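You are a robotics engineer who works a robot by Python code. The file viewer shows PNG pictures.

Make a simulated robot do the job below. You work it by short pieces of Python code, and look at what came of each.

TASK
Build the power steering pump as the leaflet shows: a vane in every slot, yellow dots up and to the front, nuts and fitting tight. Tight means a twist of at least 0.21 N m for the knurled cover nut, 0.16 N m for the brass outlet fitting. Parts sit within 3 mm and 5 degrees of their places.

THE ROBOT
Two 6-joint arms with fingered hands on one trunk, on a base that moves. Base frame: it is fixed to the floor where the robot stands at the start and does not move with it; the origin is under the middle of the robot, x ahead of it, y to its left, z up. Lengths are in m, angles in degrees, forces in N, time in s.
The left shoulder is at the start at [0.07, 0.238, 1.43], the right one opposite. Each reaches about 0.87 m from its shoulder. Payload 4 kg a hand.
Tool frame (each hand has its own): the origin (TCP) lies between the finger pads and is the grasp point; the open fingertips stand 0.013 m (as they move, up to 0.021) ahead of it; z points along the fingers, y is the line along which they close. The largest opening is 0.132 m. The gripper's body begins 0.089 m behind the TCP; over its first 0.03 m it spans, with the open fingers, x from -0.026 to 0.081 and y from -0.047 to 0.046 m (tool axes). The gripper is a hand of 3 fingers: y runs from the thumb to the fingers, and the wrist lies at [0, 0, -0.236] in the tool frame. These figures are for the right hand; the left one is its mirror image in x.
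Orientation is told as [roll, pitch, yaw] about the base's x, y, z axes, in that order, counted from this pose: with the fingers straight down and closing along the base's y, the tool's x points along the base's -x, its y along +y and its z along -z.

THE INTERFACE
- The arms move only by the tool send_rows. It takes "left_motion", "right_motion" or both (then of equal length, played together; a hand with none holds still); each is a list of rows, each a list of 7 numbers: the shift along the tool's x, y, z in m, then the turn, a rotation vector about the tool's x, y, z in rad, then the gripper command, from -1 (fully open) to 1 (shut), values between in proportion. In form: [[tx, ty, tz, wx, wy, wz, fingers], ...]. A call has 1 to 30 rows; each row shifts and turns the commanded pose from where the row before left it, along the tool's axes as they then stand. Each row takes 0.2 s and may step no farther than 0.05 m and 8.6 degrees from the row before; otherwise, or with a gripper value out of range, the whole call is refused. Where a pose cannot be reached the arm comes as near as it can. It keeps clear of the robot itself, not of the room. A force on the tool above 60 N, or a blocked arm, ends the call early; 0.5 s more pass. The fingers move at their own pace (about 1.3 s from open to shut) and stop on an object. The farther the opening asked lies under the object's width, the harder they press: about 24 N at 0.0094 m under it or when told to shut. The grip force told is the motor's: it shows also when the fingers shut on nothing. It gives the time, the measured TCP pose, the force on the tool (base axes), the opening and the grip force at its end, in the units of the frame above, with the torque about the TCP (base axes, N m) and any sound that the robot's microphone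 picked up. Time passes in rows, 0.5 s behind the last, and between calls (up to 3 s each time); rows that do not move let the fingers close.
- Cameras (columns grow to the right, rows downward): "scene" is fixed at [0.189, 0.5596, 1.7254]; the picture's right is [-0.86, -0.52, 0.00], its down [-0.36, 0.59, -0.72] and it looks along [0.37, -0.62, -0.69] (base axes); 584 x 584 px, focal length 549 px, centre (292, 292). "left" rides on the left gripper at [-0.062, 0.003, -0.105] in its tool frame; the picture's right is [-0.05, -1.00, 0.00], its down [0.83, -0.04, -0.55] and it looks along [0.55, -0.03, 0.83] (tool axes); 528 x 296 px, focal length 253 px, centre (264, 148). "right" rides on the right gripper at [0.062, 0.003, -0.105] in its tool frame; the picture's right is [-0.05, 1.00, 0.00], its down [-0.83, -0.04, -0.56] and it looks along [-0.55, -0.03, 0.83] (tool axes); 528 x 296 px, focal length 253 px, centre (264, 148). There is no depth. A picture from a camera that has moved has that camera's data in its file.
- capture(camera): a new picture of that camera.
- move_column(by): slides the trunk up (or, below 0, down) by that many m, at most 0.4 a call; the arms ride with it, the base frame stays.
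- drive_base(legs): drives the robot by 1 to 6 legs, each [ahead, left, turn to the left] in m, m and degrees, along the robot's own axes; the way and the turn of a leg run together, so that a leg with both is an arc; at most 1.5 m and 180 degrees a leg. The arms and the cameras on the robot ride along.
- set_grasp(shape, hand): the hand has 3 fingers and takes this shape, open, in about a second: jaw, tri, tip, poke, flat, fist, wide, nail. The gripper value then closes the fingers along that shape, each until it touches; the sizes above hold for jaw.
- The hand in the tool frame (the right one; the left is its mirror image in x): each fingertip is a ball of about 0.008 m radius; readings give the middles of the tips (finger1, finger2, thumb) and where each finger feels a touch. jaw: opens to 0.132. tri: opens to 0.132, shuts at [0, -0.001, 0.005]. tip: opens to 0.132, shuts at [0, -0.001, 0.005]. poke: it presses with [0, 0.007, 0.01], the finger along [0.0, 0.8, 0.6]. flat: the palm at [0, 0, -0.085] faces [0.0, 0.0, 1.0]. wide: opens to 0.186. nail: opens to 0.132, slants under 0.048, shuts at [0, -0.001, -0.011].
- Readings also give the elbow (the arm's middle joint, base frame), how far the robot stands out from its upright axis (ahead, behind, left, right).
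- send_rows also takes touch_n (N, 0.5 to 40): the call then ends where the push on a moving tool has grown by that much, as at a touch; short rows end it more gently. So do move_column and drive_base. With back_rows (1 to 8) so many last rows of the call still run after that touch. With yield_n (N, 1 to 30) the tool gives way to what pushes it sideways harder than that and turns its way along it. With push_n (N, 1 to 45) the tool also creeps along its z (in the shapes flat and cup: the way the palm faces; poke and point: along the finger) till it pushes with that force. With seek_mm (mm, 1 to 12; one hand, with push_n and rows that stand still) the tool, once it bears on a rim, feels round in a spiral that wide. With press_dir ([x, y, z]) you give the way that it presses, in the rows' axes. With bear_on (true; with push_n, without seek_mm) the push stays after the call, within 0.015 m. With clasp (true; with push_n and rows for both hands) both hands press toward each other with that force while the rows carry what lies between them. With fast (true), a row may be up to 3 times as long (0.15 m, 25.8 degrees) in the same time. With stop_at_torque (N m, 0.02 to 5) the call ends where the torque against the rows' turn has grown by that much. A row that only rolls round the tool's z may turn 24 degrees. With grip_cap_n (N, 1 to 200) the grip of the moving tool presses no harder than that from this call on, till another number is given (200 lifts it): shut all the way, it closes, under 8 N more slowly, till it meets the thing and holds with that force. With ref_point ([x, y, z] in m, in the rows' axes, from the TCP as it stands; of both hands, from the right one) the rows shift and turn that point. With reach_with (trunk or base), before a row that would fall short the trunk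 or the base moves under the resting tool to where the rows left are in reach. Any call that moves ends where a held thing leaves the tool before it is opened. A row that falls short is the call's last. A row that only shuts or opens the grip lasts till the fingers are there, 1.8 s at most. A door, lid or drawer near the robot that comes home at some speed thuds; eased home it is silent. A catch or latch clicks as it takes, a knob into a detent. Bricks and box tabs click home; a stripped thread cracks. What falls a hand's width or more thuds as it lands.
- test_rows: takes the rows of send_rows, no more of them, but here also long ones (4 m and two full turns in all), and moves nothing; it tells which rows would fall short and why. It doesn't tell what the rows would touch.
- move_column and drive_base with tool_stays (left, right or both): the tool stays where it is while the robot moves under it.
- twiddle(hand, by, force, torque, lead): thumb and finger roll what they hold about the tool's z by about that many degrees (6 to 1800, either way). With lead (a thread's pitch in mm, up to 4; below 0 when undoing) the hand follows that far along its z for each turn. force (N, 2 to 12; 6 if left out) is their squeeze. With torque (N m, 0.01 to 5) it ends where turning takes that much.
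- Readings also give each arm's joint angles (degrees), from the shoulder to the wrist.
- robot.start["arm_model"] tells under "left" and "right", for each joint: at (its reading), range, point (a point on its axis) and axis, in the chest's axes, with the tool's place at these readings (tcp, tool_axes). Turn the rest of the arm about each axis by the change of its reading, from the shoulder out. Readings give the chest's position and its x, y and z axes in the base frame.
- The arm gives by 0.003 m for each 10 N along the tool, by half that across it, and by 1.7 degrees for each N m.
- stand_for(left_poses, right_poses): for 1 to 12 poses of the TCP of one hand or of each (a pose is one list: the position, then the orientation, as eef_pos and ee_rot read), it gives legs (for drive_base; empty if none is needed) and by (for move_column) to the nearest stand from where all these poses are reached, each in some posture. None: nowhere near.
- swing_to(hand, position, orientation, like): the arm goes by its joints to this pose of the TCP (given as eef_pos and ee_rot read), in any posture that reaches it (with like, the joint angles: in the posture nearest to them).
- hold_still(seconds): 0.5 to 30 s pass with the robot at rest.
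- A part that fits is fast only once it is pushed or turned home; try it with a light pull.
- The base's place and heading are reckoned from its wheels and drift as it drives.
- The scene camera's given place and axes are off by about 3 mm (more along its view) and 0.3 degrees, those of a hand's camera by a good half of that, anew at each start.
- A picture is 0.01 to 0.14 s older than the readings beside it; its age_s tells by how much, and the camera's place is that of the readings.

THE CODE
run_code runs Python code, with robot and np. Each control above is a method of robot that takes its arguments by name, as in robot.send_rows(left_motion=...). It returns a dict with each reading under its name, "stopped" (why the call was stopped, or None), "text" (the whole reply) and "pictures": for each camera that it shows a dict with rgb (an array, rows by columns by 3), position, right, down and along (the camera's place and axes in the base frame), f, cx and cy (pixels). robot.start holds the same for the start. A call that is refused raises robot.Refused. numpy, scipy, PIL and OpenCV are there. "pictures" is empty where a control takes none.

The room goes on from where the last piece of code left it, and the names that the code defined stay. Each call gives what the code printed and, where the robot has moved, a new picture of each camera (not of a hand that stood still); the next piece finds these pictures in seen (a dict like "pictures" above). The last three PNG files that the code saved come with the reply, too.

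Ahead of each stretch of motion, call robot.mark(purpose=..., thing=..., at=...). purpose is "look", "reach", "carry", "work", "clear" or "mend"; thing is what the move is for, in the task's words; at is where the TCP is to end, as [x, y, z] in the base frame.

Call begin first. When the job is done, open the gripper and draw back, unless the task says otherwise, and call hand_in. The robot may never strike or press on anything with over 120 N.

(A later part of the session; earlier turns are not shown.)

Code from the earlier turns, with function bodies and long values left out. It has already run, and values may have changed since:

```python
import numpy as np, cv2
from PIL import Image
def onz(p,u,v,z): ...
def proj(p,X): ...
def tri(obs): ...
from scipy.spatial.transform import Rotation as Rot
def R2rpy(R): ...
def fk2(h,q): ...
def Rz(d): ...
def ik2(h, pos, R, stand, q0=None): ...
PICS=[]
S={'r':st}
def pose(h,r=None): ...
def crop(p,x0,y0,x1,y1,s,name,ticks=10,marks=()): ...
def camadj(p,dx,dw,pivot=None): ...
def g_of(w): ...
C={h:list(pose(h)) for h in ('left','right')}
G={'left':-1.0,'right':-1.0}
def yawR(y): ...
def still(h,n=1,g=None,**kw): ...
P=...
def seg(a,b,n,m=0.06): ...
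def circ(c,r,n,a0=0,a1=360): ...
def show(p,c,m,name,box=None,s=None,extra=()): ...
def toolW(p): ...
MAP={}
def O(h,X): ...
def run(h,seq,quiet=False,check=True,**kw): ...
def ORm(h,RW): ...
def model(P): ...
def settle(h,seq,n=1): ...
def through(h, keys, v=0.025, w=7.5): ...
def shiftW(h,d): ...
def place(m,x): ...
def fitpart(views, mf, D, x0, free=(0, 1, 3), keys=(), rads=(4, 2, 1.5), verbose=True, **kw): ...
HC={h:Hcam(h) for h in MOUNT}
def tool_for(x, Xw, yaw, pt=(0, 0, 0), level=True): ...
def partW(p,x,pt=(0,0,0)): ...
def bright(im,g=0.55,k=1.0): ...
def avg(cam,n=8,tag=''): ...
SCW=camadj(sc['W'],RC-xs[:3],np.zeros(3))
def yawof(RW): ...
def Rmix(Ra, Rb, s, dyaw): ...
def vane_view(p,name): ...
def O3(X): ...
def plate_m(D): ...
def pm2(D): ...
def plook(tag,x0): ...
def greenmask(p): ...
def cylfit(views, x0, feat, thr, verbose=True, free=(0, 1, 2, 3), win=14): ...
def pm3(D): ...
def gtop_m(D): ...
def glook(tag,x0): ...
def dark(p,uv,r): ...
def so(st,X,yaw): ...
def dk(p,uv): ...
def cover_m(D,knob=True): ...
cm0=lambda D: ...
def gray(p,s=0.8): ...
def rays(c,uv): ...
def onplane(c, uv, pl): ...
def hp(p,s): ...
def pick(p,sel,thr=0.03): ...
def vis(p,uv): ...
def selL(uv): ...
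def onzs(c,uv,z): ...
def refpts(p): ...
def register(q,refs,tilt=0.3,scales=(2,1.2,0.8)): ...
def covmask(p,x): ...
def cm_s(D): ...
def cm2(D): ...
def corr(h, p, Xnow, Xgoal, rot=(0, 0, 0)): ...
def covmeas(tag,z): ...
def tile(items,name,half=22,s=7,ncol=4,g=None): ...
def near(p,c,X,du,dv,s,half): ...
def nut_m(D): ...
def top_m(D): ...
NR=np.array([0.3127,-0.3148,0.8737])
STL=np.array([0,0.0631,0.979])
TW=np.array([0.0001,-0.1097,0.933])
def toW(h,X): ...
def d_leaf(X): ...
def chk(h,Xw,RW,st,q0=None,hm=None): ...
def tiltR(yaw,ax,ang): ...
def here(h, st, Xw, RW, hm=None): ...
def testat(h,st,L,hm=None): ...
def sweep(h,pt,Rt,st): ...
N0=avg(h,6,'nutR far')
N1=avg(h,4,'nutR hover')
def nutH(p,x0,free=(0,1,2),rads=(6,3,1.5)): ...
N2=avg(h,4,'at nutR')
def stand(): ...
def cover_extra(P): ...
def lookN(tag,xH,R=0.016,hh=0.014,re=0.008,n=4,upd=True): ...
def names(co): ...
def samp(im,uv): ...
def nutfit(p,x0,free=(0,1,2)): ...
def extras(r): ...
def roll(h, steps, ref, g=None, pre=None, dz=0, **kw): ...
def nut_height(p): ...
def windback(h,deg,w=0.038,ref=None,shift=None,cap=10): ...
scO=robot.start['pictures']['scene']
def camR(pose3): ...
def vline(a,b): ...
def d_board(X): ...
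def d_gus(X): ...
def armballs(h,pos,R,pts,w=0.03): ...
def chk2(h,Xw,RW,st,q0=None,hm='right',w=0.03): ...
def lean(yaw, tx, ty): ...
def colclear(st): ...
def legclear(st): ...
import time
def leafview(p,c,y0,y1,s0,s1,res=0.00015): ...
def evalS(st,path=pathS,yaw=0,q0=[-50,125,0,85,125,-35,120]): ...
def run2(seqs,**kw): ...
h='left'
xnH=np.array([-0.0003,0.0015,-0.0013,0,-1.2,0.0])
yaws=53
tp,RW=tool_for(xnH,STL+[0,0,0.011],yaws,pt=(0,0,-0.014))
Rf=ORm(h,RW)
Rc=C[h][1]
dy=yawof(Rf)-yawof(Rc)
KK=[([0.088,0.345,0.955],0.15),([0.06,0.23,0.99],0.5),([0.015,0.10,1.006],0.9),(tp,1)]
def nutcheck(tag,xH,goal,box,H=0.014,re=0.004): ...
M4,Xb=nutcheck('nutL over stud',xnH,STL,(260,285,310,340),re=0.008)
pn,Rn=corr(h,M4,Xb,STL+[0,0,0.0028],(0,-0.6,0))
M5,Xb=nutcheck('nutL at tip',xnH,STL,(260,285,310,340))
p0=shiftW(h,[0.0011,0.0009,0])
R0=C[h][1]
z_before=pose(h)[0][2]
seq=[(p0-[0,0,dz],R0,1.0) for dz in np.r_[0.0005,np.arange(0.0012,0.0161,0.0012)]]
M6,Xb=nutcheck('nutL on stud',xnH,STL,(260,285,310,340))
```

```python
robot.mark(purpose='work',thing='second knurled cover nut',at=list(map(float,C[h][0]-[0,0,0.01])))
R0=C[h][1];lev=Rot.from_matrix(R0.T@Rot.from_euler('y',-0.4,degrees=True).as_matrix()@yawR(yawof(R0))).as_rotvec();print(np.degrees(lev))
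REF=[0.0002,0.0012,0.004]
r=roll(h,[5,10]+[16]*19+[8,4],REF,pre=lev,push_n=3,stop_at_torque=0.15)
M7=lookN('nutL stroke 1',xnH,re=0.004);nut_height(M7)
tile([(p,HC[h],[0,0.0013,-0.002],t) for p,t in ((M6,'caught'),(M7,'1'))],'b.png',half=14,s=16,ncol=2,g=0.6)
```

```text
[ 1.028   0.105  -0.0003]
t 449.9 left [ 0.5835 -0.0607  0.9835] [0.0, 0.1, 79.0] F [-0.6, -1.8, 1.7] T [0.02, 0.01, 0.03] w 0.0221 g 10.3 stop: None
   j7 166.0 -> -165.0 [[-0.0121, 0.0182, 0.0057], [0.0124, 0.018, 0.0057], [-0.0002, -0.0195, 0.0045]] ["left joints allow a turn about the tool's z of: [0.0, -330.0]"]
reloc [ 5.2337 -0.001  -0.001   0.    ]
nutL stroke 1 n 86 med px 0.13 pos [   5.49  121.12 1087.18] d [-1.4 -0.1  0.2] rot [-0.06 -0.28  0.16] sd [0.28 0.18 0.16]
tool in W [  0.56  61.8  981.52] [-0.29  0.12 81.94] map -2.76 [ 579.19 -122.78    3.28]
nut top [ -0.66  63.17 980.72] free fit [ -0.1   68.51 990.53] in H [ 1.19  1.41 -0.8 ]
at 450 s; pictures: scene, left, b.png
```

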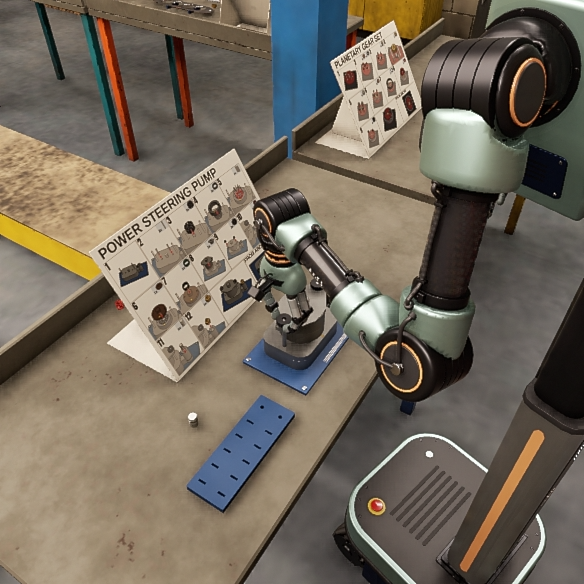

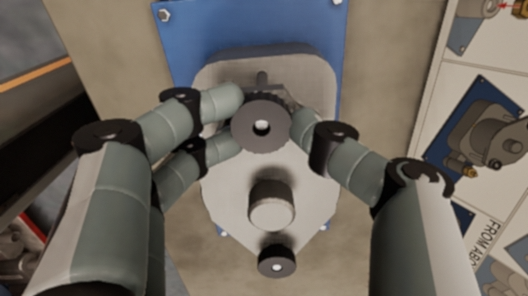

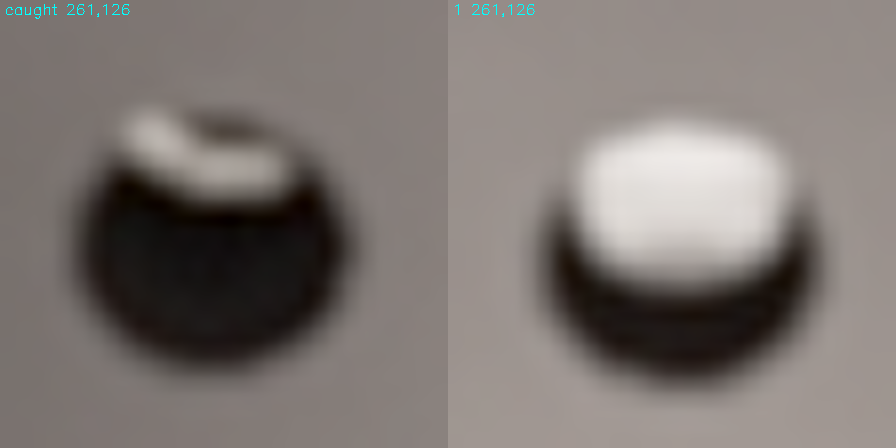

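```python
pics=[]
for k in (2,3,4):
    zW=toolW(PICS[-1])[0][2]-(0.0009 if k==2 else 0)
    r=windback(h,331,shift=[0,0,float(np.clip(0.9812-zW,0,0.0025))])
    assert not r['stopped'] and r[h+'_grip_width']>0.018
    r=roll(h,[6,12]+[18]*16+[13,8,4],REF,dz=0.00125,stop_at_torque=0.15)
    p=lookN('nutL stroke %d'%k,xnH,re=0.003);nut_height(p);pics.append((p,str(k)))
    if r['stopped']: break
tile([(p,HC[h],[0,0.0013,-0.002],t) for p,t in pics],'b.png',half=14,s=16,ncol=3,g=0.6)
```

```text
t 456.2 left [ 0.5829 -0.0614  0.9829] [-0.3, -0.1, 50.2] F [2.0, -1.0, 0.8] T [-0.04, -0.01, -0.01] w 0.022 g 10.3 stop: None
   j7 166.0 [[-0.0121, 0.0182, 0.0057], [0.0126, 0.0198, 0.0051], [-0.0002, -0.0195, 0.0045]] ["left joints allow a turn about the tool's z of: [330.0, 0.0]"]
t 460.8 left [ 0.5837 -0.0599  0.9808] [-0.4, -0.2, 79.0] F [1.9, 2.5, 1.2] T [0.0, 0.02, 0.02] w 0.0214 g 10.2 stop: None
   j7 166.0 -> -165.4 [[-0.0121, 0.0182, 0.0057], [0.0115, 0.0184, 0.0054], [-0.0002, -0.0195, 0.0045]] ["left joints allow a turn about the tool's z of: [0.0, -330.0]"]
reloc [ 5.3019  0.001  -0.001   0.    ]
nutL stroke 2 n 86 med px 0.15 pos [   4.98  121.28 1085.46] d [-1.6  0.9  0.7] rot [ 0.01 -0.25  0.33] sd [0.32 0.19 0.16]
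tool in W [  0.97  62.52 979.45] [-0.65 -0.24 82.09] map -2.91 [ 578.79 -122.67    2.66]
nut top [ -0.68  63.17 979.31] free fit [ -0.11  69.04 990.04] in H [ 0.41  1.72 -0.12]
t 467.1 left [ 0.5841 -0.0601  0.9832] [-0.3, -0.1, 50.2] F [-0.9, -0.1, 0.6] T [-0.02, 0.0, -0.01] w 0.0211 g 8.1 stop: None
   j7 165.9 [[-0.0121, 0.0182, 0.0057], [0.0115, 0.0192, 0.0067], [-0.0005, -0.0195, 0.0041]] ["left joints allow a turn about the tool's z of: [330.0, 0.0]"]
t 471.7 left [ 0.5836 -0.0614  0.9811] [-0.1, 0.0, 79.3] F [-0.2, 0.8, 1.7] T [0.02, 0.06, 0.04] w 0.0205 g 10.2 stop: None
   j7 165.9 -> -165.0 [[-0.0121, 0.0182, 0.0057], [0.0116, 0.018, 0.007], [-0.0001, -0.0199, 0.0035]] ["left joints allow a turn about the tool's z of: [0.0, -330.0]"]
reloc [5.3748 0.     0.002  0.    ]
nutL stroke 3 n 84 med px 0.14 pos [   4.81  121.63 1085.35] d [-1.1 -0.5 -0.2] rot [ 0.02 -0.26  0.02] sd [0.31 0.19 0.16]
tool in W [  0.34  62.59 979.52] [-0.36 -0.06 82.23] map -3.05 [ 579.15 -124.26    2.89]
nut top [ -0.76  63.17 978.27] free fit [ -0.21  68.98 988.9 ] in H [ 0.43  1.18 -1.24]
t 478.9 left [ 0.5833 -0.0615  0.9819] [-0.1, -0.1, 50.2] F [-0.4, -0.4, 1.0] T [-0.01, 0.03, -0.02] w 0.0235 g 9.7 stop: None
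   j7 165.8 [[-0.0116, 0.0205, 0.0046], [0.0119, 0.0191, 0.0049], [-0.0001, -0.0199, 0.0035]] ["left joints allow a turn about the tool's z of: [330.0, 0.0]"]
t 483.5 left [ 0.5839 -0.0597  0.982 ] [-0.3, 0.1, 79.0] F [0.1, -2.0, 1.5] T [0.03, 0.03, 0.04] w 0.0241 g 9.8 stop: None
   j7 165.8 -> -164.9 [[-0.0122, 0.0197, 0.0043], [0.0119, 0.0191, 0.0049], [-0.0004, -0.0186, 0.0033]] ["left joints allow a turn about the tool's z of: [0.0, -330.0]"]
reloc [ 5.0569 -0.001  -0.002   0.5   ]
nutL stroke 4 n 84 med px 0.12 pos [   5.19  121.83 1085.38] d [ 0.8  0.2 -0.7] rot [-0.08 -0.11 -0.29] sd [0.31 0.19 0.16]
tool in W [  0.82  62.38 979.77] [-0.42  0.16 82.26] map -3.08 [ 578.96 -122.32    3.54]
nut top [ -0.78  63.18 977.45] free fit [ -0.25  68.36 986.97] in H [ 0.58  1.71 -2.31]
at 483 s; pictures: scene, b.png
```

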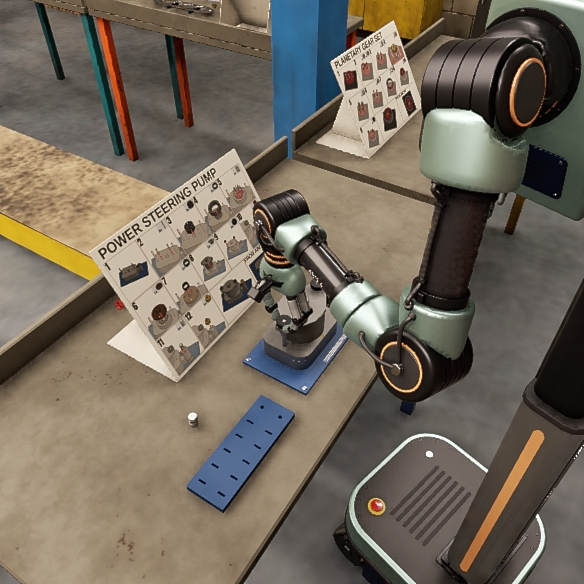

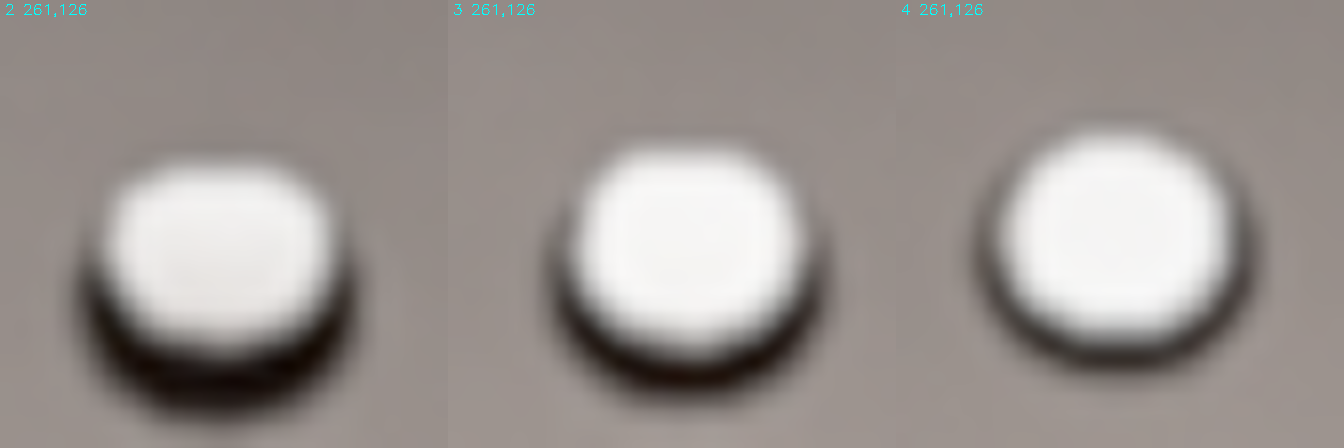

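```python
r=windback(h,331,shift=[0,0,0.0006],cap=14)
assert not r['stopped'] and r[h+'_grip_width']>0.018
r=roll(h,[4,8]+[12]*26+[5,2],REF,dz=0.00125,stop_at_torque=0.13)
M11=lookN('nutL stroke 5',xnH,re=0.003);nut_height(M11)
tile([(p,HC[h],[0,0.0013,-0.002],t) for p,t in (pics[-1],(M11,'5'))],'a.png',half=40,s=8,ncol=2,g=0.6)
```

```text
t 489.6 left [ 0.5825 -0.0605  0.9811] [-0.1, -0.3, 50.0] F [1.1, -0.6, 0.1] T [-0.03, 0.02, -0.03] w 0.0227 g 10.1 stop: None
   j7 165.6 [[-0.0122, 0.019, 0.0056], [0.0119, 0.0191, 0.0049], [0.0002, -0.0199, 0.0037]] ["left joints allow a turn about the tool's z of: [330.0, 0.0]"]
t 494.9 left [ 0.584  -0.0605  0.9805] [0.2, 0.3, 155.6] F [1.2, -1.4, -0.5] T [0.0, 0.02, 0.08] w 0.022 g 14.1 stop: stopped in row 23 (left hand): the torque grew by the amount asked; the commanded pose is now the measured one
   j7 165.6 -> -88.3 [[-0.0122, 0.019, 0.0056], [0.012, 0.0163, 0.0049], [-0.0003, -0.0192, 0.0028]] ["left joints allow a turn about the tool's z of: [80.0, -260.0]", 'stopped in row 23 (left hand): the torque grew by the amount asked; the commanded pose is now the measured one']
reloc [8.0288 0.001  0.002  0.    ]
nutL stroke 5 n 107 med px 0.17 pos [ -56.56   83.06 1083.82] d [-1.9  0.1  0.1] rot [-0.04 -0.79 -0.1 ] sd [0.1  0.1  0.09]
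tool in W [  1.44  63.51 979.13] [ -0.05   1.05 158.58] map -2.98 [ 578.5  -124.23    2.68]
nut top [ -0.16  62.66 977.9 ] free fit [  0.55  62.4  976.58] in H [ 1.2   1.38 -1.21]
at 495 s; pictures: scene, left, a.png
```

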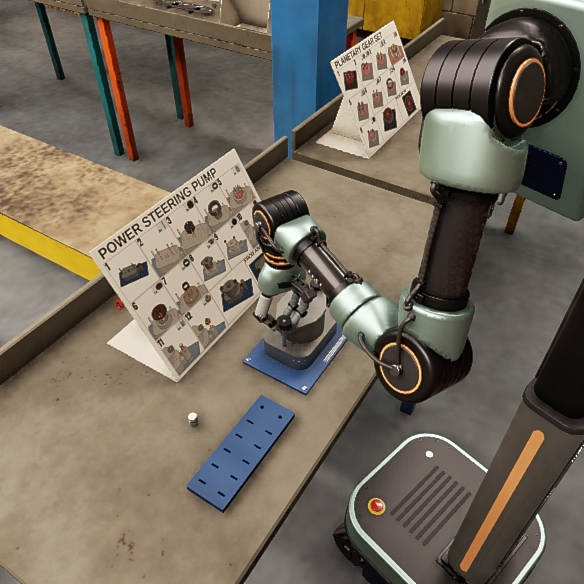

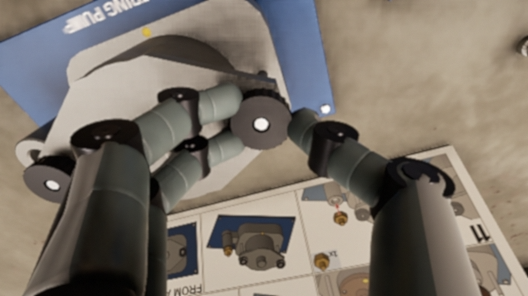

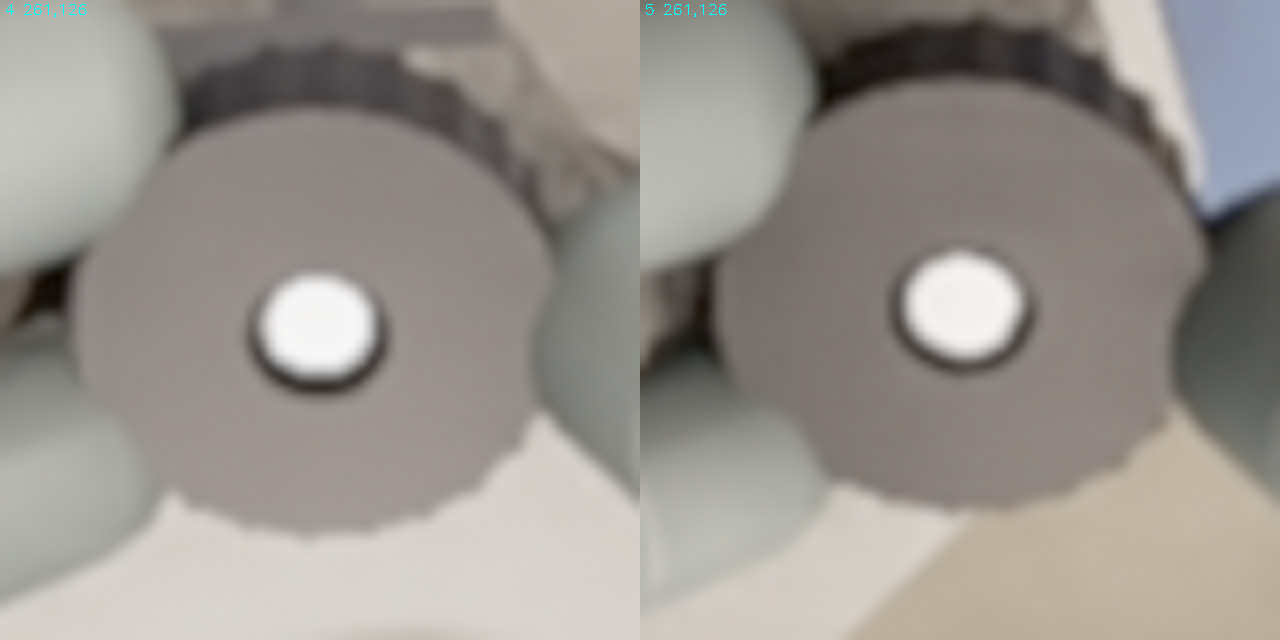

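```python
r=still(h,2,grip_cap_n=24);T0=r[h+'_torque'][2]
r=roll(h,[2.5]*28,REF,stop_at_torque=float(np.clip(0.315-T0,0.22,0.29)))
M12=avg(h,4,'nutL tight')
tile([(p,HC[h],[0,0.0013,-0.002],t) for p,t in ((M11,'5'),(M12,'tight'))],'a.png',half=40,s=8,ncol=2,g=0.6)
```

```text
t 495.5 left [ 0.584  -0.0604  0.9802] [0.2, 0.2, 155.6] F [0.8, -0.8, 0.4] T [0.0, 0.03, 0.1] w 0.0221 g 23.8 stop: None
   meas-cmd mm [ 0.8  0.5 -1.6] deg [-0.61  0.02 -0.  ] q [-16.3, 16.6, 0.0, 119.1, 16.4, -101.4, -88.2]
t 496.7 left [ 0.5843 -0.0606  0.9802] [0.5, 0.2, 151.1] F [1.6, -1.3, -0.5] T [-0.02, 0.01, 0.28] w 0.0219 g 24.0 stop: stopped in row 4 (left hand): the torque grew by the amount asked; the commanded pose is now the measured one
   j7 -88.2 -> -92.6 [[-0.0118, 0.0195, 0.0039], [0.012, 0.0162, 0.0052], [0.0007, -0.0184, 0.0032]] ["left joints allow a turn about the tool's z of: [80.0, -260.0]", 'stopped in row 4 (left hand): the torque grew by the amount asked; the commanded pose is now the measured one']
at 497 s; pictures: scene, left, a.png
```

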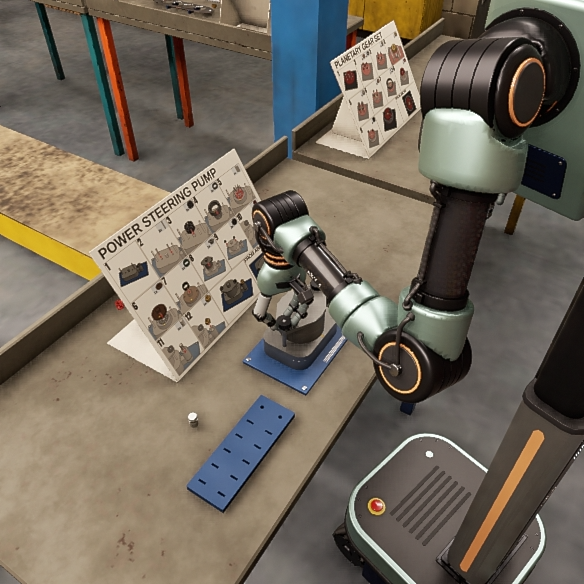

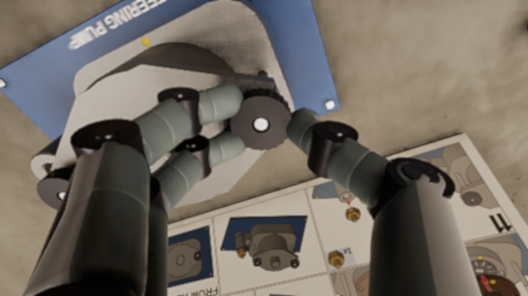

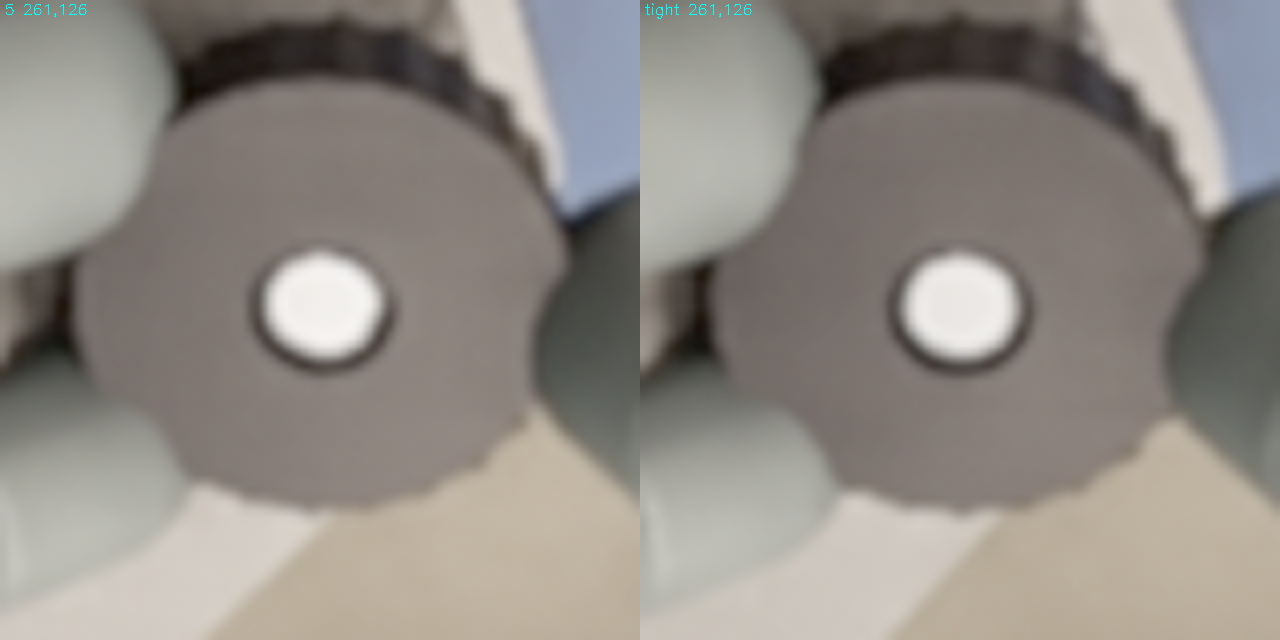

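```python
MAP['right']=MAP['left']
Xs=np.array([0.394,0.131,0.876])
t0=time.time();res=[]
for hd in (-25,-30,-35,-40,-45,-50):
  for bx in (0.27,0.29,0.31,0.33,0.35):
    cc=colclear((bx,0,hd))
    if cc<40 or cc>100: continue
    for by in np.arange(-0.28,0.08,0.04):
      if legclear((bx,by,hd))<50: continue
      for cz in (1.20,1.23,1.26,1.29,1.32):
        st=(bx,by,hd,cz);o=evalS(st,[Xs,Xs+[0,0,0.04]],yaw=0)
        if o is None or o[:,0].min()<5: continue
        o2=evalS((bx,by,hd,1.484),[np.r_[Xs[:2],1.185]],yaw=0)
        if o2 is None: continue
        mg=min(o[:,0].min(),o2[0,0],(o2[0,5]-95)/1.5)
        res.append((min(o[:,1].min(),mg*3),np.round(st,2),o[:,0].round(0),o[:,1].round(0),o[0,4:].round(0),o2[0,4:].round(0),round(cc),round(legclear(st))))
print(time.time()-t0,len(res))
for r in sorted(res,key=lambda r:-r[0])[:14]: print(round(r[0]),*r[1:])
```

```text
11.979803323745728 152
37 [  0.33  -0.08 -40.     1.26] [12. 16.] [37. 48.] [-54. 134.   0.  95. 129. -33. 134.] [-37. 129.   0. 100. 122. -47. 138.] 48 193
36 [  0.31   0.   -50.     1.26] [14. 23.] [36. 48.] [-52. 127.   0.  93. 124. -37. 141.] [-33. 120.   0.  98. 115. -53. 146.] 46 124
35 [  0.31  -0.04 -45.     1.26] [12. 19.] [35. 48.] [-54. 132.   0.  92. 130. -35. 134.] [-37. 126.   0.  97. 121. -50. 139.] 57 170
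34 [  0.31   0.04 -50.     1.23] [12. 14.] [34. 48.] [-51. 135.   0.  92. 133. -38. 140.] [-41. 132.   0.  95. 128. -46. 142.] 46 92
32 [  0.33  -0.12 -40.     1.26] [17. 26.] [32. 48.] [-49. 124.   0.  96. 118. -38. 136.] [-29. 115.   0. 101. 109. -57. 139.] 48 155
32 [  0.33  -0.08 -40.     1.23] [15. 18.] [32. 48.] [-48. 132.   0.  97. 125. -38. 136.] [-37. 129.   0. 100. 122. -47. 138.] 48 193
32 [  0.29   0.   -50.     1.26] [12. 20.] [32. 48.] [-54. 129.   0.  88. 131. -37. 134.] [-37. 123.   0.  93. 121. -52. 140.] 66 136
32 [  0.35  -0.2  -30.     1.26] [13. 17.] [32. 48.] [-53. 133.   0.  95. 128. -34. 123.] [-36. 127.   0. 100. 120. -49. 127.] 51 75
32 [  0.31   0.   -50.     1.23] [21. 26.] [32. 48.] [-45. 124.   0.  95. 119. -43. 144.] [-33. 120.   0.  98. 115. -53. 146.] 46 124
31 [  0.33  -0.16 -35.     1.26] [13. 20.] [31. 48.] [-53. 130.   0.  93. 127. -35. 126.] [-35. 124.   0.  98. 118. -51. 131.] 60 113
31 [  0.31  -0.08 -45.     1.26] [17. 27.] [31. 47.] [-49. 121.   0.  94. 118. -40. 137.] [-28. 112.   0.  99. 107. -60. 141.] 57 204
30 [  0.31  -0.04 -45.     1.23] [18. 20.] [30. 48.] [-48. 129.   0.  94. 126. -40. 137.] [-37. 126.   0.  97. 121. -50. 139.] 57 170
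30 [  0.33  -0.2  -35.     1.29] [10. 20.] [32. 48.] [-56. 125.   0.  90. 124. -34. 123.] [-27. 110.   0.  98. 106. -61. 131.] 60 74
30 [  0.31   0.04 -50.     1.2 ] [14. 16.] [30. 48.] [-45. 133.   0.  94. 130. -43. 141.] [-41. 132.   0.  95. 128. -46. 142.] 46 92
at 497 s; pictures: none, as the robot has not moved
```

```python
for p in (N1,N2):
    # fix each camera by the nut seen in it
    X=onz(p['W'],*dark(p,dark(p,proj(p['W'],NR),10),10),0.8737);d=X-NR;d[2]=0;print(d);p['W']=camadj(p['W'],-d,np.zeros(3))
DF=dict(a=0.013,kr=0.005,kh=0.014,H=0.014)
def hexv(a,z=0): return np.array([[a/np.cos(np.pi/6)*np.cos(t),a/np.cos(np.pi/6)*np.sin(t),z] for t in np.radians(np.arange(-30,331,60))])
def fit_m(D):
    V=hexv(D['a']);m={'h%d'%i:(*seg(V[i],V[i+1],6,0.15),-1,(0.6,0.5,-0.1)) for i in range(6)}
    m['nip']=(*circ((0,0,D['kh']),D['kr'],16),-1,(0.6,0.5,-0.1));return m
X,r_=tri([(N0['W'],285,160),(N1['W'],318.3,209.5),(N2['W'],327,244)]);print(X,r_)
xf=fitpart([(p,p['W']) for p in (N0,N1,N2)],fit_m,DF,[0.3085,-0.243,0.874,-9],free=(0,1,2,3),keys=('a','kr','kh'),rads=(3,2,1.5),thr=0.08,usemask=False)
ims=[]
for p in (N0,N1,N2):
    u,v=np.round(proj(p['W'],xf[:3])).astype(int);m=place(fit_m(DF),xf)
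    ims.append(crop(bright(p['rgb'],0.7),u-35,v-35,u+35,v+35,7,None,ticks=0,marks=[proj(p['W'],hexv(DF['a'])@Rz(xf[3]).T+xf[:3]),proj(p['W'],hexv(DF['a'])@Rz(xf[3]).T+[*xf[:2],0.86]),proj(p['W'],circ(xf[:3]+[0,0,DF['kh']],DF['kr'],20,0,359)[0])]))
Image.fromarray(np.hstack(ims)).save('a.png')
Image.fromarray(np.hstack([leafview(PICS[132],PICS[132]['W'],0.05,0.135,0.005,0.10,0.00013),leafview(M11,M11['W'],0.05,0.135,0.005,0.10,0.00013)])).save('b.png')
Image.fromarray(np.hstack([leafview(PICS[i],PICS[i]['W'],0.13,0.225,0.005,0.10,0.00015) for i in (124,224)])).save('c.png')
```

```text
[-0.0007 -0.0018  0.    ]
[-0.0006 -0.0004  0.    ]
[ 0.3074 -0.2445  0.8901] [array([0. , 0.1]), array([ 0.1, -0.7]), array([-0.2,  0.5])]
part [ 307.57 -244.28  878.64] [-10.07   0.     0.  ] n 140 med px 0.21 sd [0.04 0.17 0.16 0.42 0.03 0.04 0.08] {'a': 13.35, 'kr': 5.35, 'kh': 11.93}
at 497 s; pictures: a.png, b.png, c.png
```

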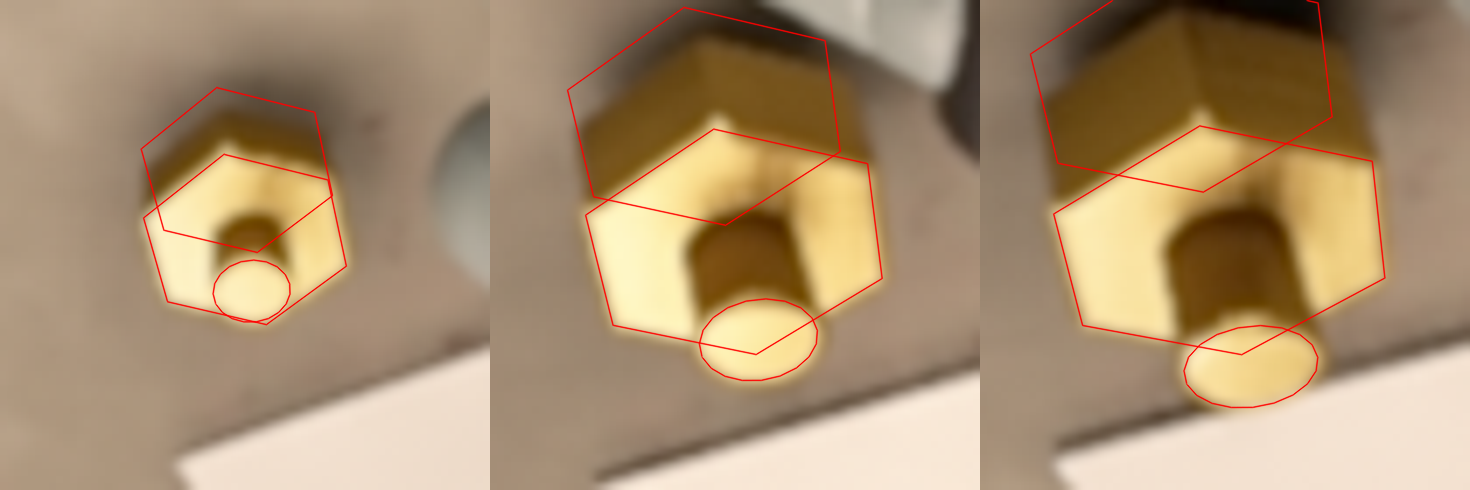

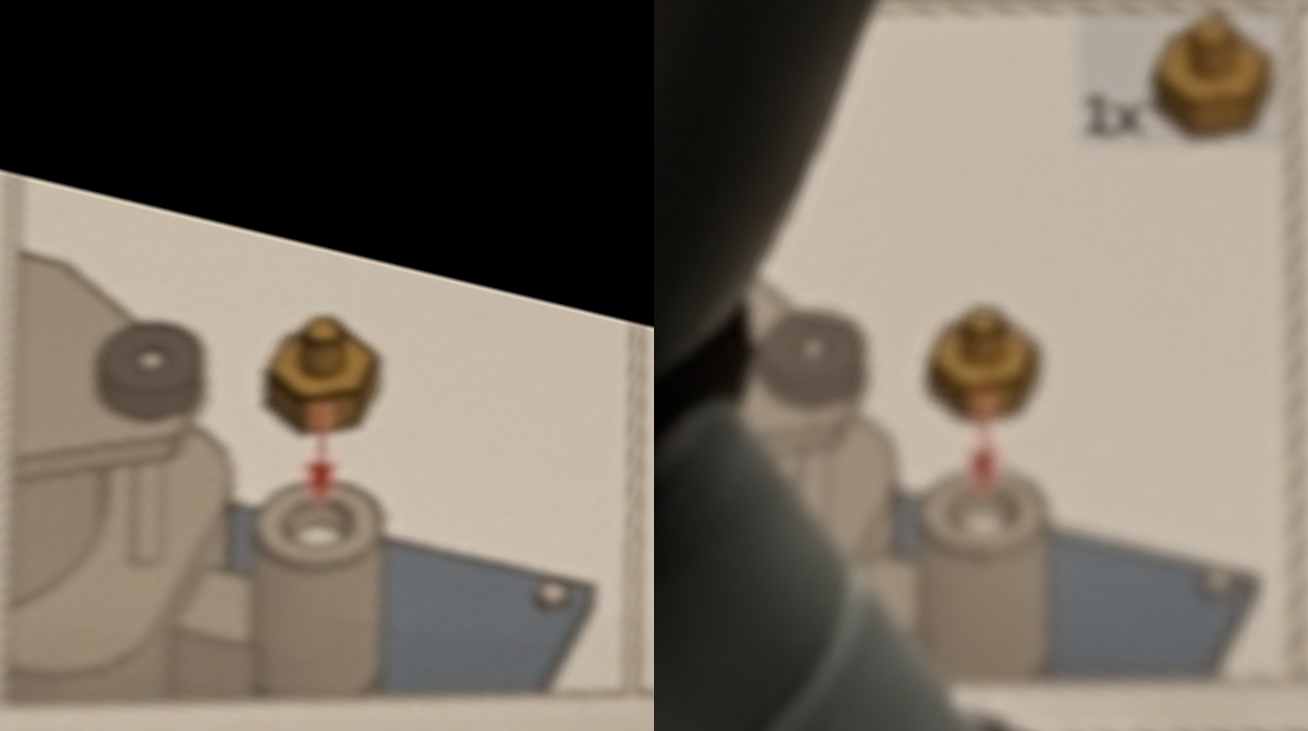

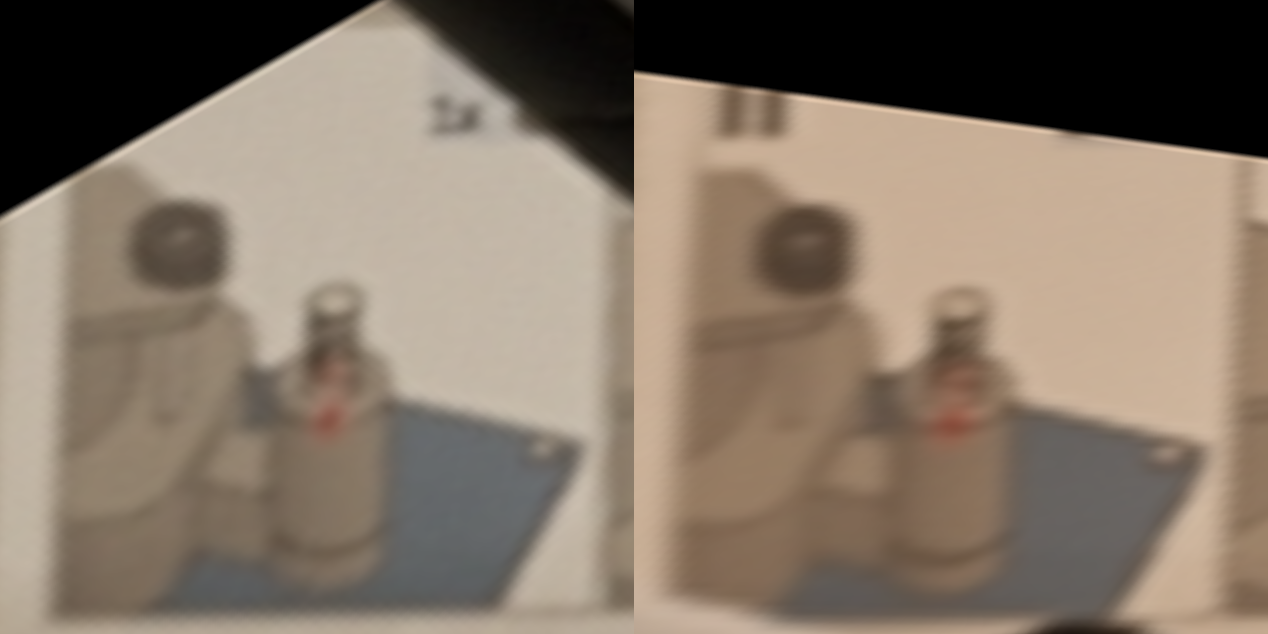

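```python
FT=xf[:3].copy();FTyaw=xf[3]
def leanaz(yaw,az,ang):
    # wrist leans by ang toward azimuth az
    return Rot.from_rotvec(np.radians(ang)*np.array([-np.sin(np.radians(az)),np.cos(np.radians(az)),0])).as_matrix()@yawR(yaw)
res=[];t0=time.time()
for yaw in (80,20):
 RF=leanaz(yaw,-100,10)
 pathF=[(FT+[0,0,0.0],RF),(TW+[0,0,0.045],yawR(100)),(TW+[0,0,0.014],yawR(100)),(np.array([0.06,-0.19,0.975]),RF),(np.array([0.14,-0.255,0.95]),RF),(np.array([0.23,-0.29,0.935]),RF),(FT+[0,-0.02,0.11],RF),(FT+[0,-0.005,0.03],RF)]
 for hd in (15,20,25,30,35,40):
  for bx in (0.16,0.19,0.22,0.25,0.28):
    for by in np.arange(-0.22,0.02,0.03):
        st=(bx,by,hd,1.484);o=[]
        for X,R in pathF:
            q,e,mg,dl,db,dg=chk2('right',X,R,st,w=0.04);o.append((e,mg,dl,q[3],q[5],q[6]))
            if e>1 or mg<4: break
        else:
            o=np.array(o);res.append((min(o[:,1].min(),(o[:,3].min()-22)/2,(-o[:,4].max()-35)/2,o[:,2].min()/2.5),yaw,st,o[:,1].round(0),o[:,2].round(0),o[:,3].round(0),o[:,5].round(0)))
print(time.time()-t0)
res.sort(key=lambda r:-r[0])
for r in res[:12]: print(round(r[0],1),r[1],np.round(r[2],3),*r[3:])
```

```text
17.791637659072876
10.8 80 [ 0.28  -0.04  15.     1.484] [40. 12. 18. 22. 39. 41. 29. 39.] [ 32. 141. 127.  88.  55.  65.  46.  35.] [ 44. 132. 126. 122. 101.  77.  69.  53.] [-178. -165. -167. -126. -146. -164. -166. -174.]
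10.8 20 [ 0.28  -0.04  15.     1.484] [40. 12. 18. 22. 39. 41. 29. 39.] [ 32. 141. 127. 106.  41.  42.  37.  35.] [ 44. 132. 126. 122. 101.  77.  69.  53.] [-118. -165. -167.  -66.  -86. -104. -106. -114.]
10.8 20 [ 0.22  -0.16  30.     1.484] [45. 11. 11. 20. 32. 50. 36. 43.] [ 32. 141. 127. 106.  41.  42.  37.  35.] [ 50. 128. 122. 124. 105.  83.  74.  58.] [-104. -156. -157.  -52.  -65.  -86.  -91.  -99.]
10.8 80 [ 0.22  -0.16  30.     1.484] [45. 11. 11. 20. 32. 50. 36. 43.] [ 32. 141. 127.  88.  55.  65.  46.  35.] [ 50. 128. 122. 124. 105.  83.  74.  58.] [-164. -156. -157. -112. -125. -146. -151. -159.]
9.4 80 [ 0.25  -0.07  20.     1.484] [39. 14. 19. 23. 37. 43. 31. 41.] [ 32. 141. 127.  88.  55.  65.  46.  35.] [ 41. 130. 124. 121. 101.  76.  67.  51.] [-176. -160. -162. -121. -141. -160. -163. -171.]
9.4 20 [ 0.25  -0.07  20.     1.484] [39. 14. 19. 23. 37. 43. 31. 41.] [ 32. 141. 127. 106.  41.  42.  37.  35.] [ 41. 130. 124. 121. 101.  76.  67.  51.] [-116. -160. -162.  -61.  -81. -100. -103. -112.]
9.4 20 [ 0.19  -0.19  35.     1.484] [42. 13. 15. 22. 31. 50. 38. 45.] [ 32. 141. 127. 106.  41.  42.  37.  35.] [ 44. 125. 120. 122. 103.  81.  70.  53.] [-103. -148. -149.  -47.  -62.  -84.  -89.  -99.]
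9.4 80 [ 0.19  -0.19  35.     1.484] [42. 13. 15. 22. 31. 50. 38. 45.] [ 32. 141. 127.  88.  55.  65.  46.  35.] [ 44. 125. 120. 122. 103.  81.  70.  53.] [-163. -148. -149. -107. -122. -144. -149. -159.]
9.3 80 [ 0.22  -0.13  25.     1.484] [39. 12. 12. 23. 40. 44. 32. 41.] [ 32. 141. 127.  88.  55.  65.  46.  35.] [ 41. 127. 121. 121. 102.  78.  68.  51.] [-170. -161. -161. -120. -135. -154. -158. -166.]
9.3 80 [ 0.25  -0.1   20.     1.484] [39.  9.  9. 22. 41. 41. 30. 40.] [ 32. 141. 127.  88.  55.  65.  46.  35.] [ 45. 129. 123. 122. 103.  80.  70.  54.] [-172. -167. -167. -125. -139. -157. -160. -168.]
9.3 20 [ 0.25  -0.1   20.     1.484] [39.  9.  9. 22. 41. 41. 30. 40.] [ 32. 141. 127. 106.  41.  42.  37.  35.] [ 45. 129. 123. 122. 103.  80.  70.  54.] [-112. -167. -167.  -65.  -79.  -97. -100. -108.]
9.3 20 [ 0.22  -0.13  25.     1.484] [39. 12. 12. 23. 40. 44. 32. 41.] [ 32. 141. 127. 106.  41.  42.  37.  35.] [ 41. 127. 121. 121. 102.  78.  68.  51.] [-110. -161. -161.  -60.  -75.  -94.  -98. -106.]
at 497 s; pictures: none, as the robot has not moved
```

```python
print('neighbour table corner',onzs(scO,np.array([(479,212),(520,155),(472,222.)]),0.86).round(3))
stR=(0.32,-0.10,-40,1.26);stRh=(0.32,-0.10,-40,1.484);stF=(0.22,-0.16,30,1.484)
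Xhi=np.array([0.388,0.135,1.19]);qT=chk2('left',Xhi,yawR(0),stRh,[-50,125,0,85,125,-35,120])[0];print(qT.round(1))
pT,RT=here('left',stRh,Xhi,yawR(0));print(pT,R2rpy(RT))
def simswing(h,qa,qb,n=14):
    st=stand();Rb=Rz(st[2]);c=np.array([st[0],st[1],st[3]]);Ps=[]
    for s in np.linspace(0,1,n):
        q=np.array(qa)+(np.array(qb)-np.array(qa))*s;x,R,pts,ax=fk2(h,q);x=Rb@x+c;R=Rb@R;pts=pts@Rb.T+c
        B=armballs(h,x,R,pts);X=toW(h,B[:,:3]);Ps.append(np.r_[x,np.degrees(np.arccos(-R[2,2])),(d_leaf(X)-B[:,3]).min()*1000,(X[:,2]-B[:,3]).min(),toW(h,x)[:2]])
    Ps=np.array(Ps);a,b=Ps[0,:3],Ps[-1,:3];u=(b-a)/np.linalg.norm(b-a);t=np.clip((Ps[:,:3]-a)@u,0,np.linalg.norm(b-a));dev=np.linalg.norm(Ps[:,:3]-a-t[:,None]*u,axis=1)
    print(np.c_[Ps,dev].round(3))
qa=ik2('left',C['left'][0]+[0,0,0.045],C['left'][1],stand(),S['r']['left_joint angles'])[0];print(qa.round(0))
simswing('left',qa,qT)
```

```text
neighbour table corner [[ 0.385 -0.737  0.86 ]
 [ 0.368 -1.096  0.86 ]
 [ 0.387 -0.684  0.86 ]]
[-32.7 121.6   0.  100.  115.5 -52.7 137.7]
[0.7543 0.0919 1.1932] [ 0.      0.     19.0212]
[ -13.   19.    0.  125.   20. -110.  -90.]
code226:9: RuntimeWarning: invalid value encountered in arccos
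  B=armballs(h,x,R,pts);X=toW(h,B[:,:3]);Ps.append(np.r_[x,np.degrees(np.arccos(-R[2,2])),(d_leaf(X)-B[:,3]).min()*1000,(X[:,2]-B[:,3]).min(),toW(h,x)[:2]])
[[  0.584  -0.061   1.027   0.334 179.882   1.011   0.002   0.063   0.   ]
 [  0.588  -0.036   1.019   0.865 175.896   1.003   0.005   0.089   0.024]
 [  0.593  -0.011   1.016   1.729 166.179   0.999   0.008   0.114   0.045]
 [  0.597   0.014   1.016   2.858 158.871   0.999   0.011   0.139   0.064]
 [  0.601   0.037   1.021   4.102 152.219   1.004   0.014   0.163   0.08 ]
 [  0.607   0.059   1.03    5.304 146.13    1.012   0.019   0.185   0.092]
 [  0.616   0.079   1.042   6.314 142.763   1.024   0.027   0.205   0.1  ]
 [  0.626   0.095   1.059   7.002 142.197   1.04    0.036   0.222   0.103]
 [  0.64    0.107   1.077   7.255 137.824   1.059   0.05    0.235   0.101]
 [  0.657   0.115   1.099   6.988 136.9     1.08    0.066   0.243   0.093]
 [  0.677   0.118   1.121   6.144 135.1     1.103   0.086   0.247   0.079]
 [  0.7     0.115   1.145   4.693 129.172   1.128   0.109   0.245   0.058]
 [  0.725   0.106   1.169   2.633 129.874   1.153   0.134   0.238   0.032]
 [  0.752   0.091   1.193     nan 113.592   1.177   0.163   0.224   0.   ]]
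at 497 s; pictures: none, as the robot has not moved
```

```python
RF=leanaz(80,-100,10);XFh=FT+[-0.012,-0.035,0.115]
pF,RFh=here('right',stF,XFh,RF);print(pF,R2rpy(RFh))
p0,R0=C['right'];dyR=(yawof(RFh)-yawof(R0))%360;print(dyR)
fr=95/dyR
keys=[(p0+(pF-p0)*s+Rz(-18)@np.array([0.03*np.sin(np.pi*s),0,0]),Rmix(R0,RFh,s*fr,dyR)) for s in (0.33,0.66,1)]
seqR=through('right',keys,v=0.04,w=8.4)
p0,R0=C['left'][0].copy(),C['left'][1].copy();pe=O('left',[0.01,0.17,1.045]);dyl=55
seqL=[(p0,R0,g_of(0.040))]*2+[(p0+[0,0,0.006],R0,g_of(0.042))]
Cs=C['left'];C['left']=[p0+[0,0,0.006],R0];gs=G['left'];G['left']=g_of(0.042)
sq=through('left',[(p0+[0,0,0.03],R0),(p0+(pe-p0)*[0.35,0.35,0]+[0,0,0.047],Rz(20)@R0),(pe,Rz(dyl)@R0)],v=0.025,w=8)
C['left']=Cs;G['left']=gs
seqL+=[(a,b,g_of(np.interp(i,[2,len(sq)-1],[0.042,0.032]))) for i,(a,b,g) in enumerate(sq)]
print(len(seqL),len(seqR))
robot.mark(purpose='clear',thing='second knurled cover nut',at=list(map(float,pe)))
run2({'left':seqL,'right':seqR})
simswing('left',S['r']['left_joint angles'],qT,8)
sweep('right',*C['right'],stRh)
M13=lookN('nuts done',None,re=0.004);show(M13,M13['W'],model(P),'a.png')
```

```text
[ 0.4183 -0.8845  0.9968] [  0.     -10.      29.0212]
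209.22124169939428
12 13
t 500.3 left [0.5969 0.0461 1.0447] [0.7, -0.2, -154.4] F [-0.2, -0.8, -0.1] T [-0.01, 0.01, 0.01] w 0.0332 g 0.0 stop: None
    q [-32.4, 74.4, 0.0, 124.2, 59.3, -70.9, -11.8]
t 500.3 right [ 0.4189 -0.8825  0.9974] [-0.3, -4.6, -85.2] F [0.5, 0.8, 0.6] T [-0.02, 0.01, 0.03] w 0.0446 g 0.0 stop: None
    q [1.8, 47.5, 0.0, 83.2, 43.3, -85.2, -27.5]
["left joints allow a turn about the tool's z of: [160.0, -180.0]", "right joints allow a turn about the tool's z of: [200.0, -140.0]"]
[[  0.595   0.045   1.048   0.815 173.799   1.032   0.008   0.17    0.   ]
 [  0.606   0.063   1.057   2.405 161.695   1.04    0.017   0.189   0.014]
 [  0.621   0.079   1.071   4.327 152.367   1.053   0.032   0.205   0.025]
 [  0.64    0.091   1.089   5.376 143.61    1.071   0.05    0.218   0.031]
 [  0.663   0.098   1.111   5.475 135.051   1.093   0.073   0.227   0.032]
 [  0.69    0.101   1.136   4.597 132.364   1.118   0.1     0.231   0.028]
 [  0.721   0.099   1.164   2.754 127.102   1.147   0.13    0.23    0.017]
 [  0.753   0.091   1.195     nan 113.379   1.179   0.164   0.224   0.   ]]
[[  0.183  -0.237 -18.     -0.12   -0.768   0.994   0.584]
 [  0.194  -0.221 -20.2    -0.135  -0.761   0.994   0.584]
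 [  0.206  -0.205 -22.4    -0.149  -0.754   0.994   0.584]
 [  0.218  -0.19  -24.6    -0.162  -0.746   0.994   0.584]
 [  0.231  -0.176 -26.8    -0.175  -0.738   0.994   0.584]
 [  0.245  -0.162 -29.     -0.188  -0.729   0.994   0.583]
 [  0.259  -0.148 -31.2    -0.201  -0.72    0.994   0.582]
 [  0.273  -0.135 -33.4    -0.213  -0.71    0.994   0.581]
 [  0.288  -0.123 -35.6    -0.225  -0.7     0.994   0.58 ]
 [  0.304  -0.111 -37.8    -0.237  -0.69    0.994   0.578]
 [  0.32   -0.1   -40.     -0.248  -0.679   0.994   0.576]]
reloc [ 5.1614  0.002   0.001  -0.5   ]
nuts done n 89 med px 0.09 pos [ -39.06  141.3  1149.81] d [-0.2 -0.1 -1.2] rot [ 0.04 -0.17  0.4 ] sd [0.6  0.48 0.28]
tool in W [  12.19  170.83 1043.94] [   0.75   -0.04 -151.52] map -2.38 [ 578.05 -125.16    3.74]
at 500 s; pictures: scene, right, left, a.png
```

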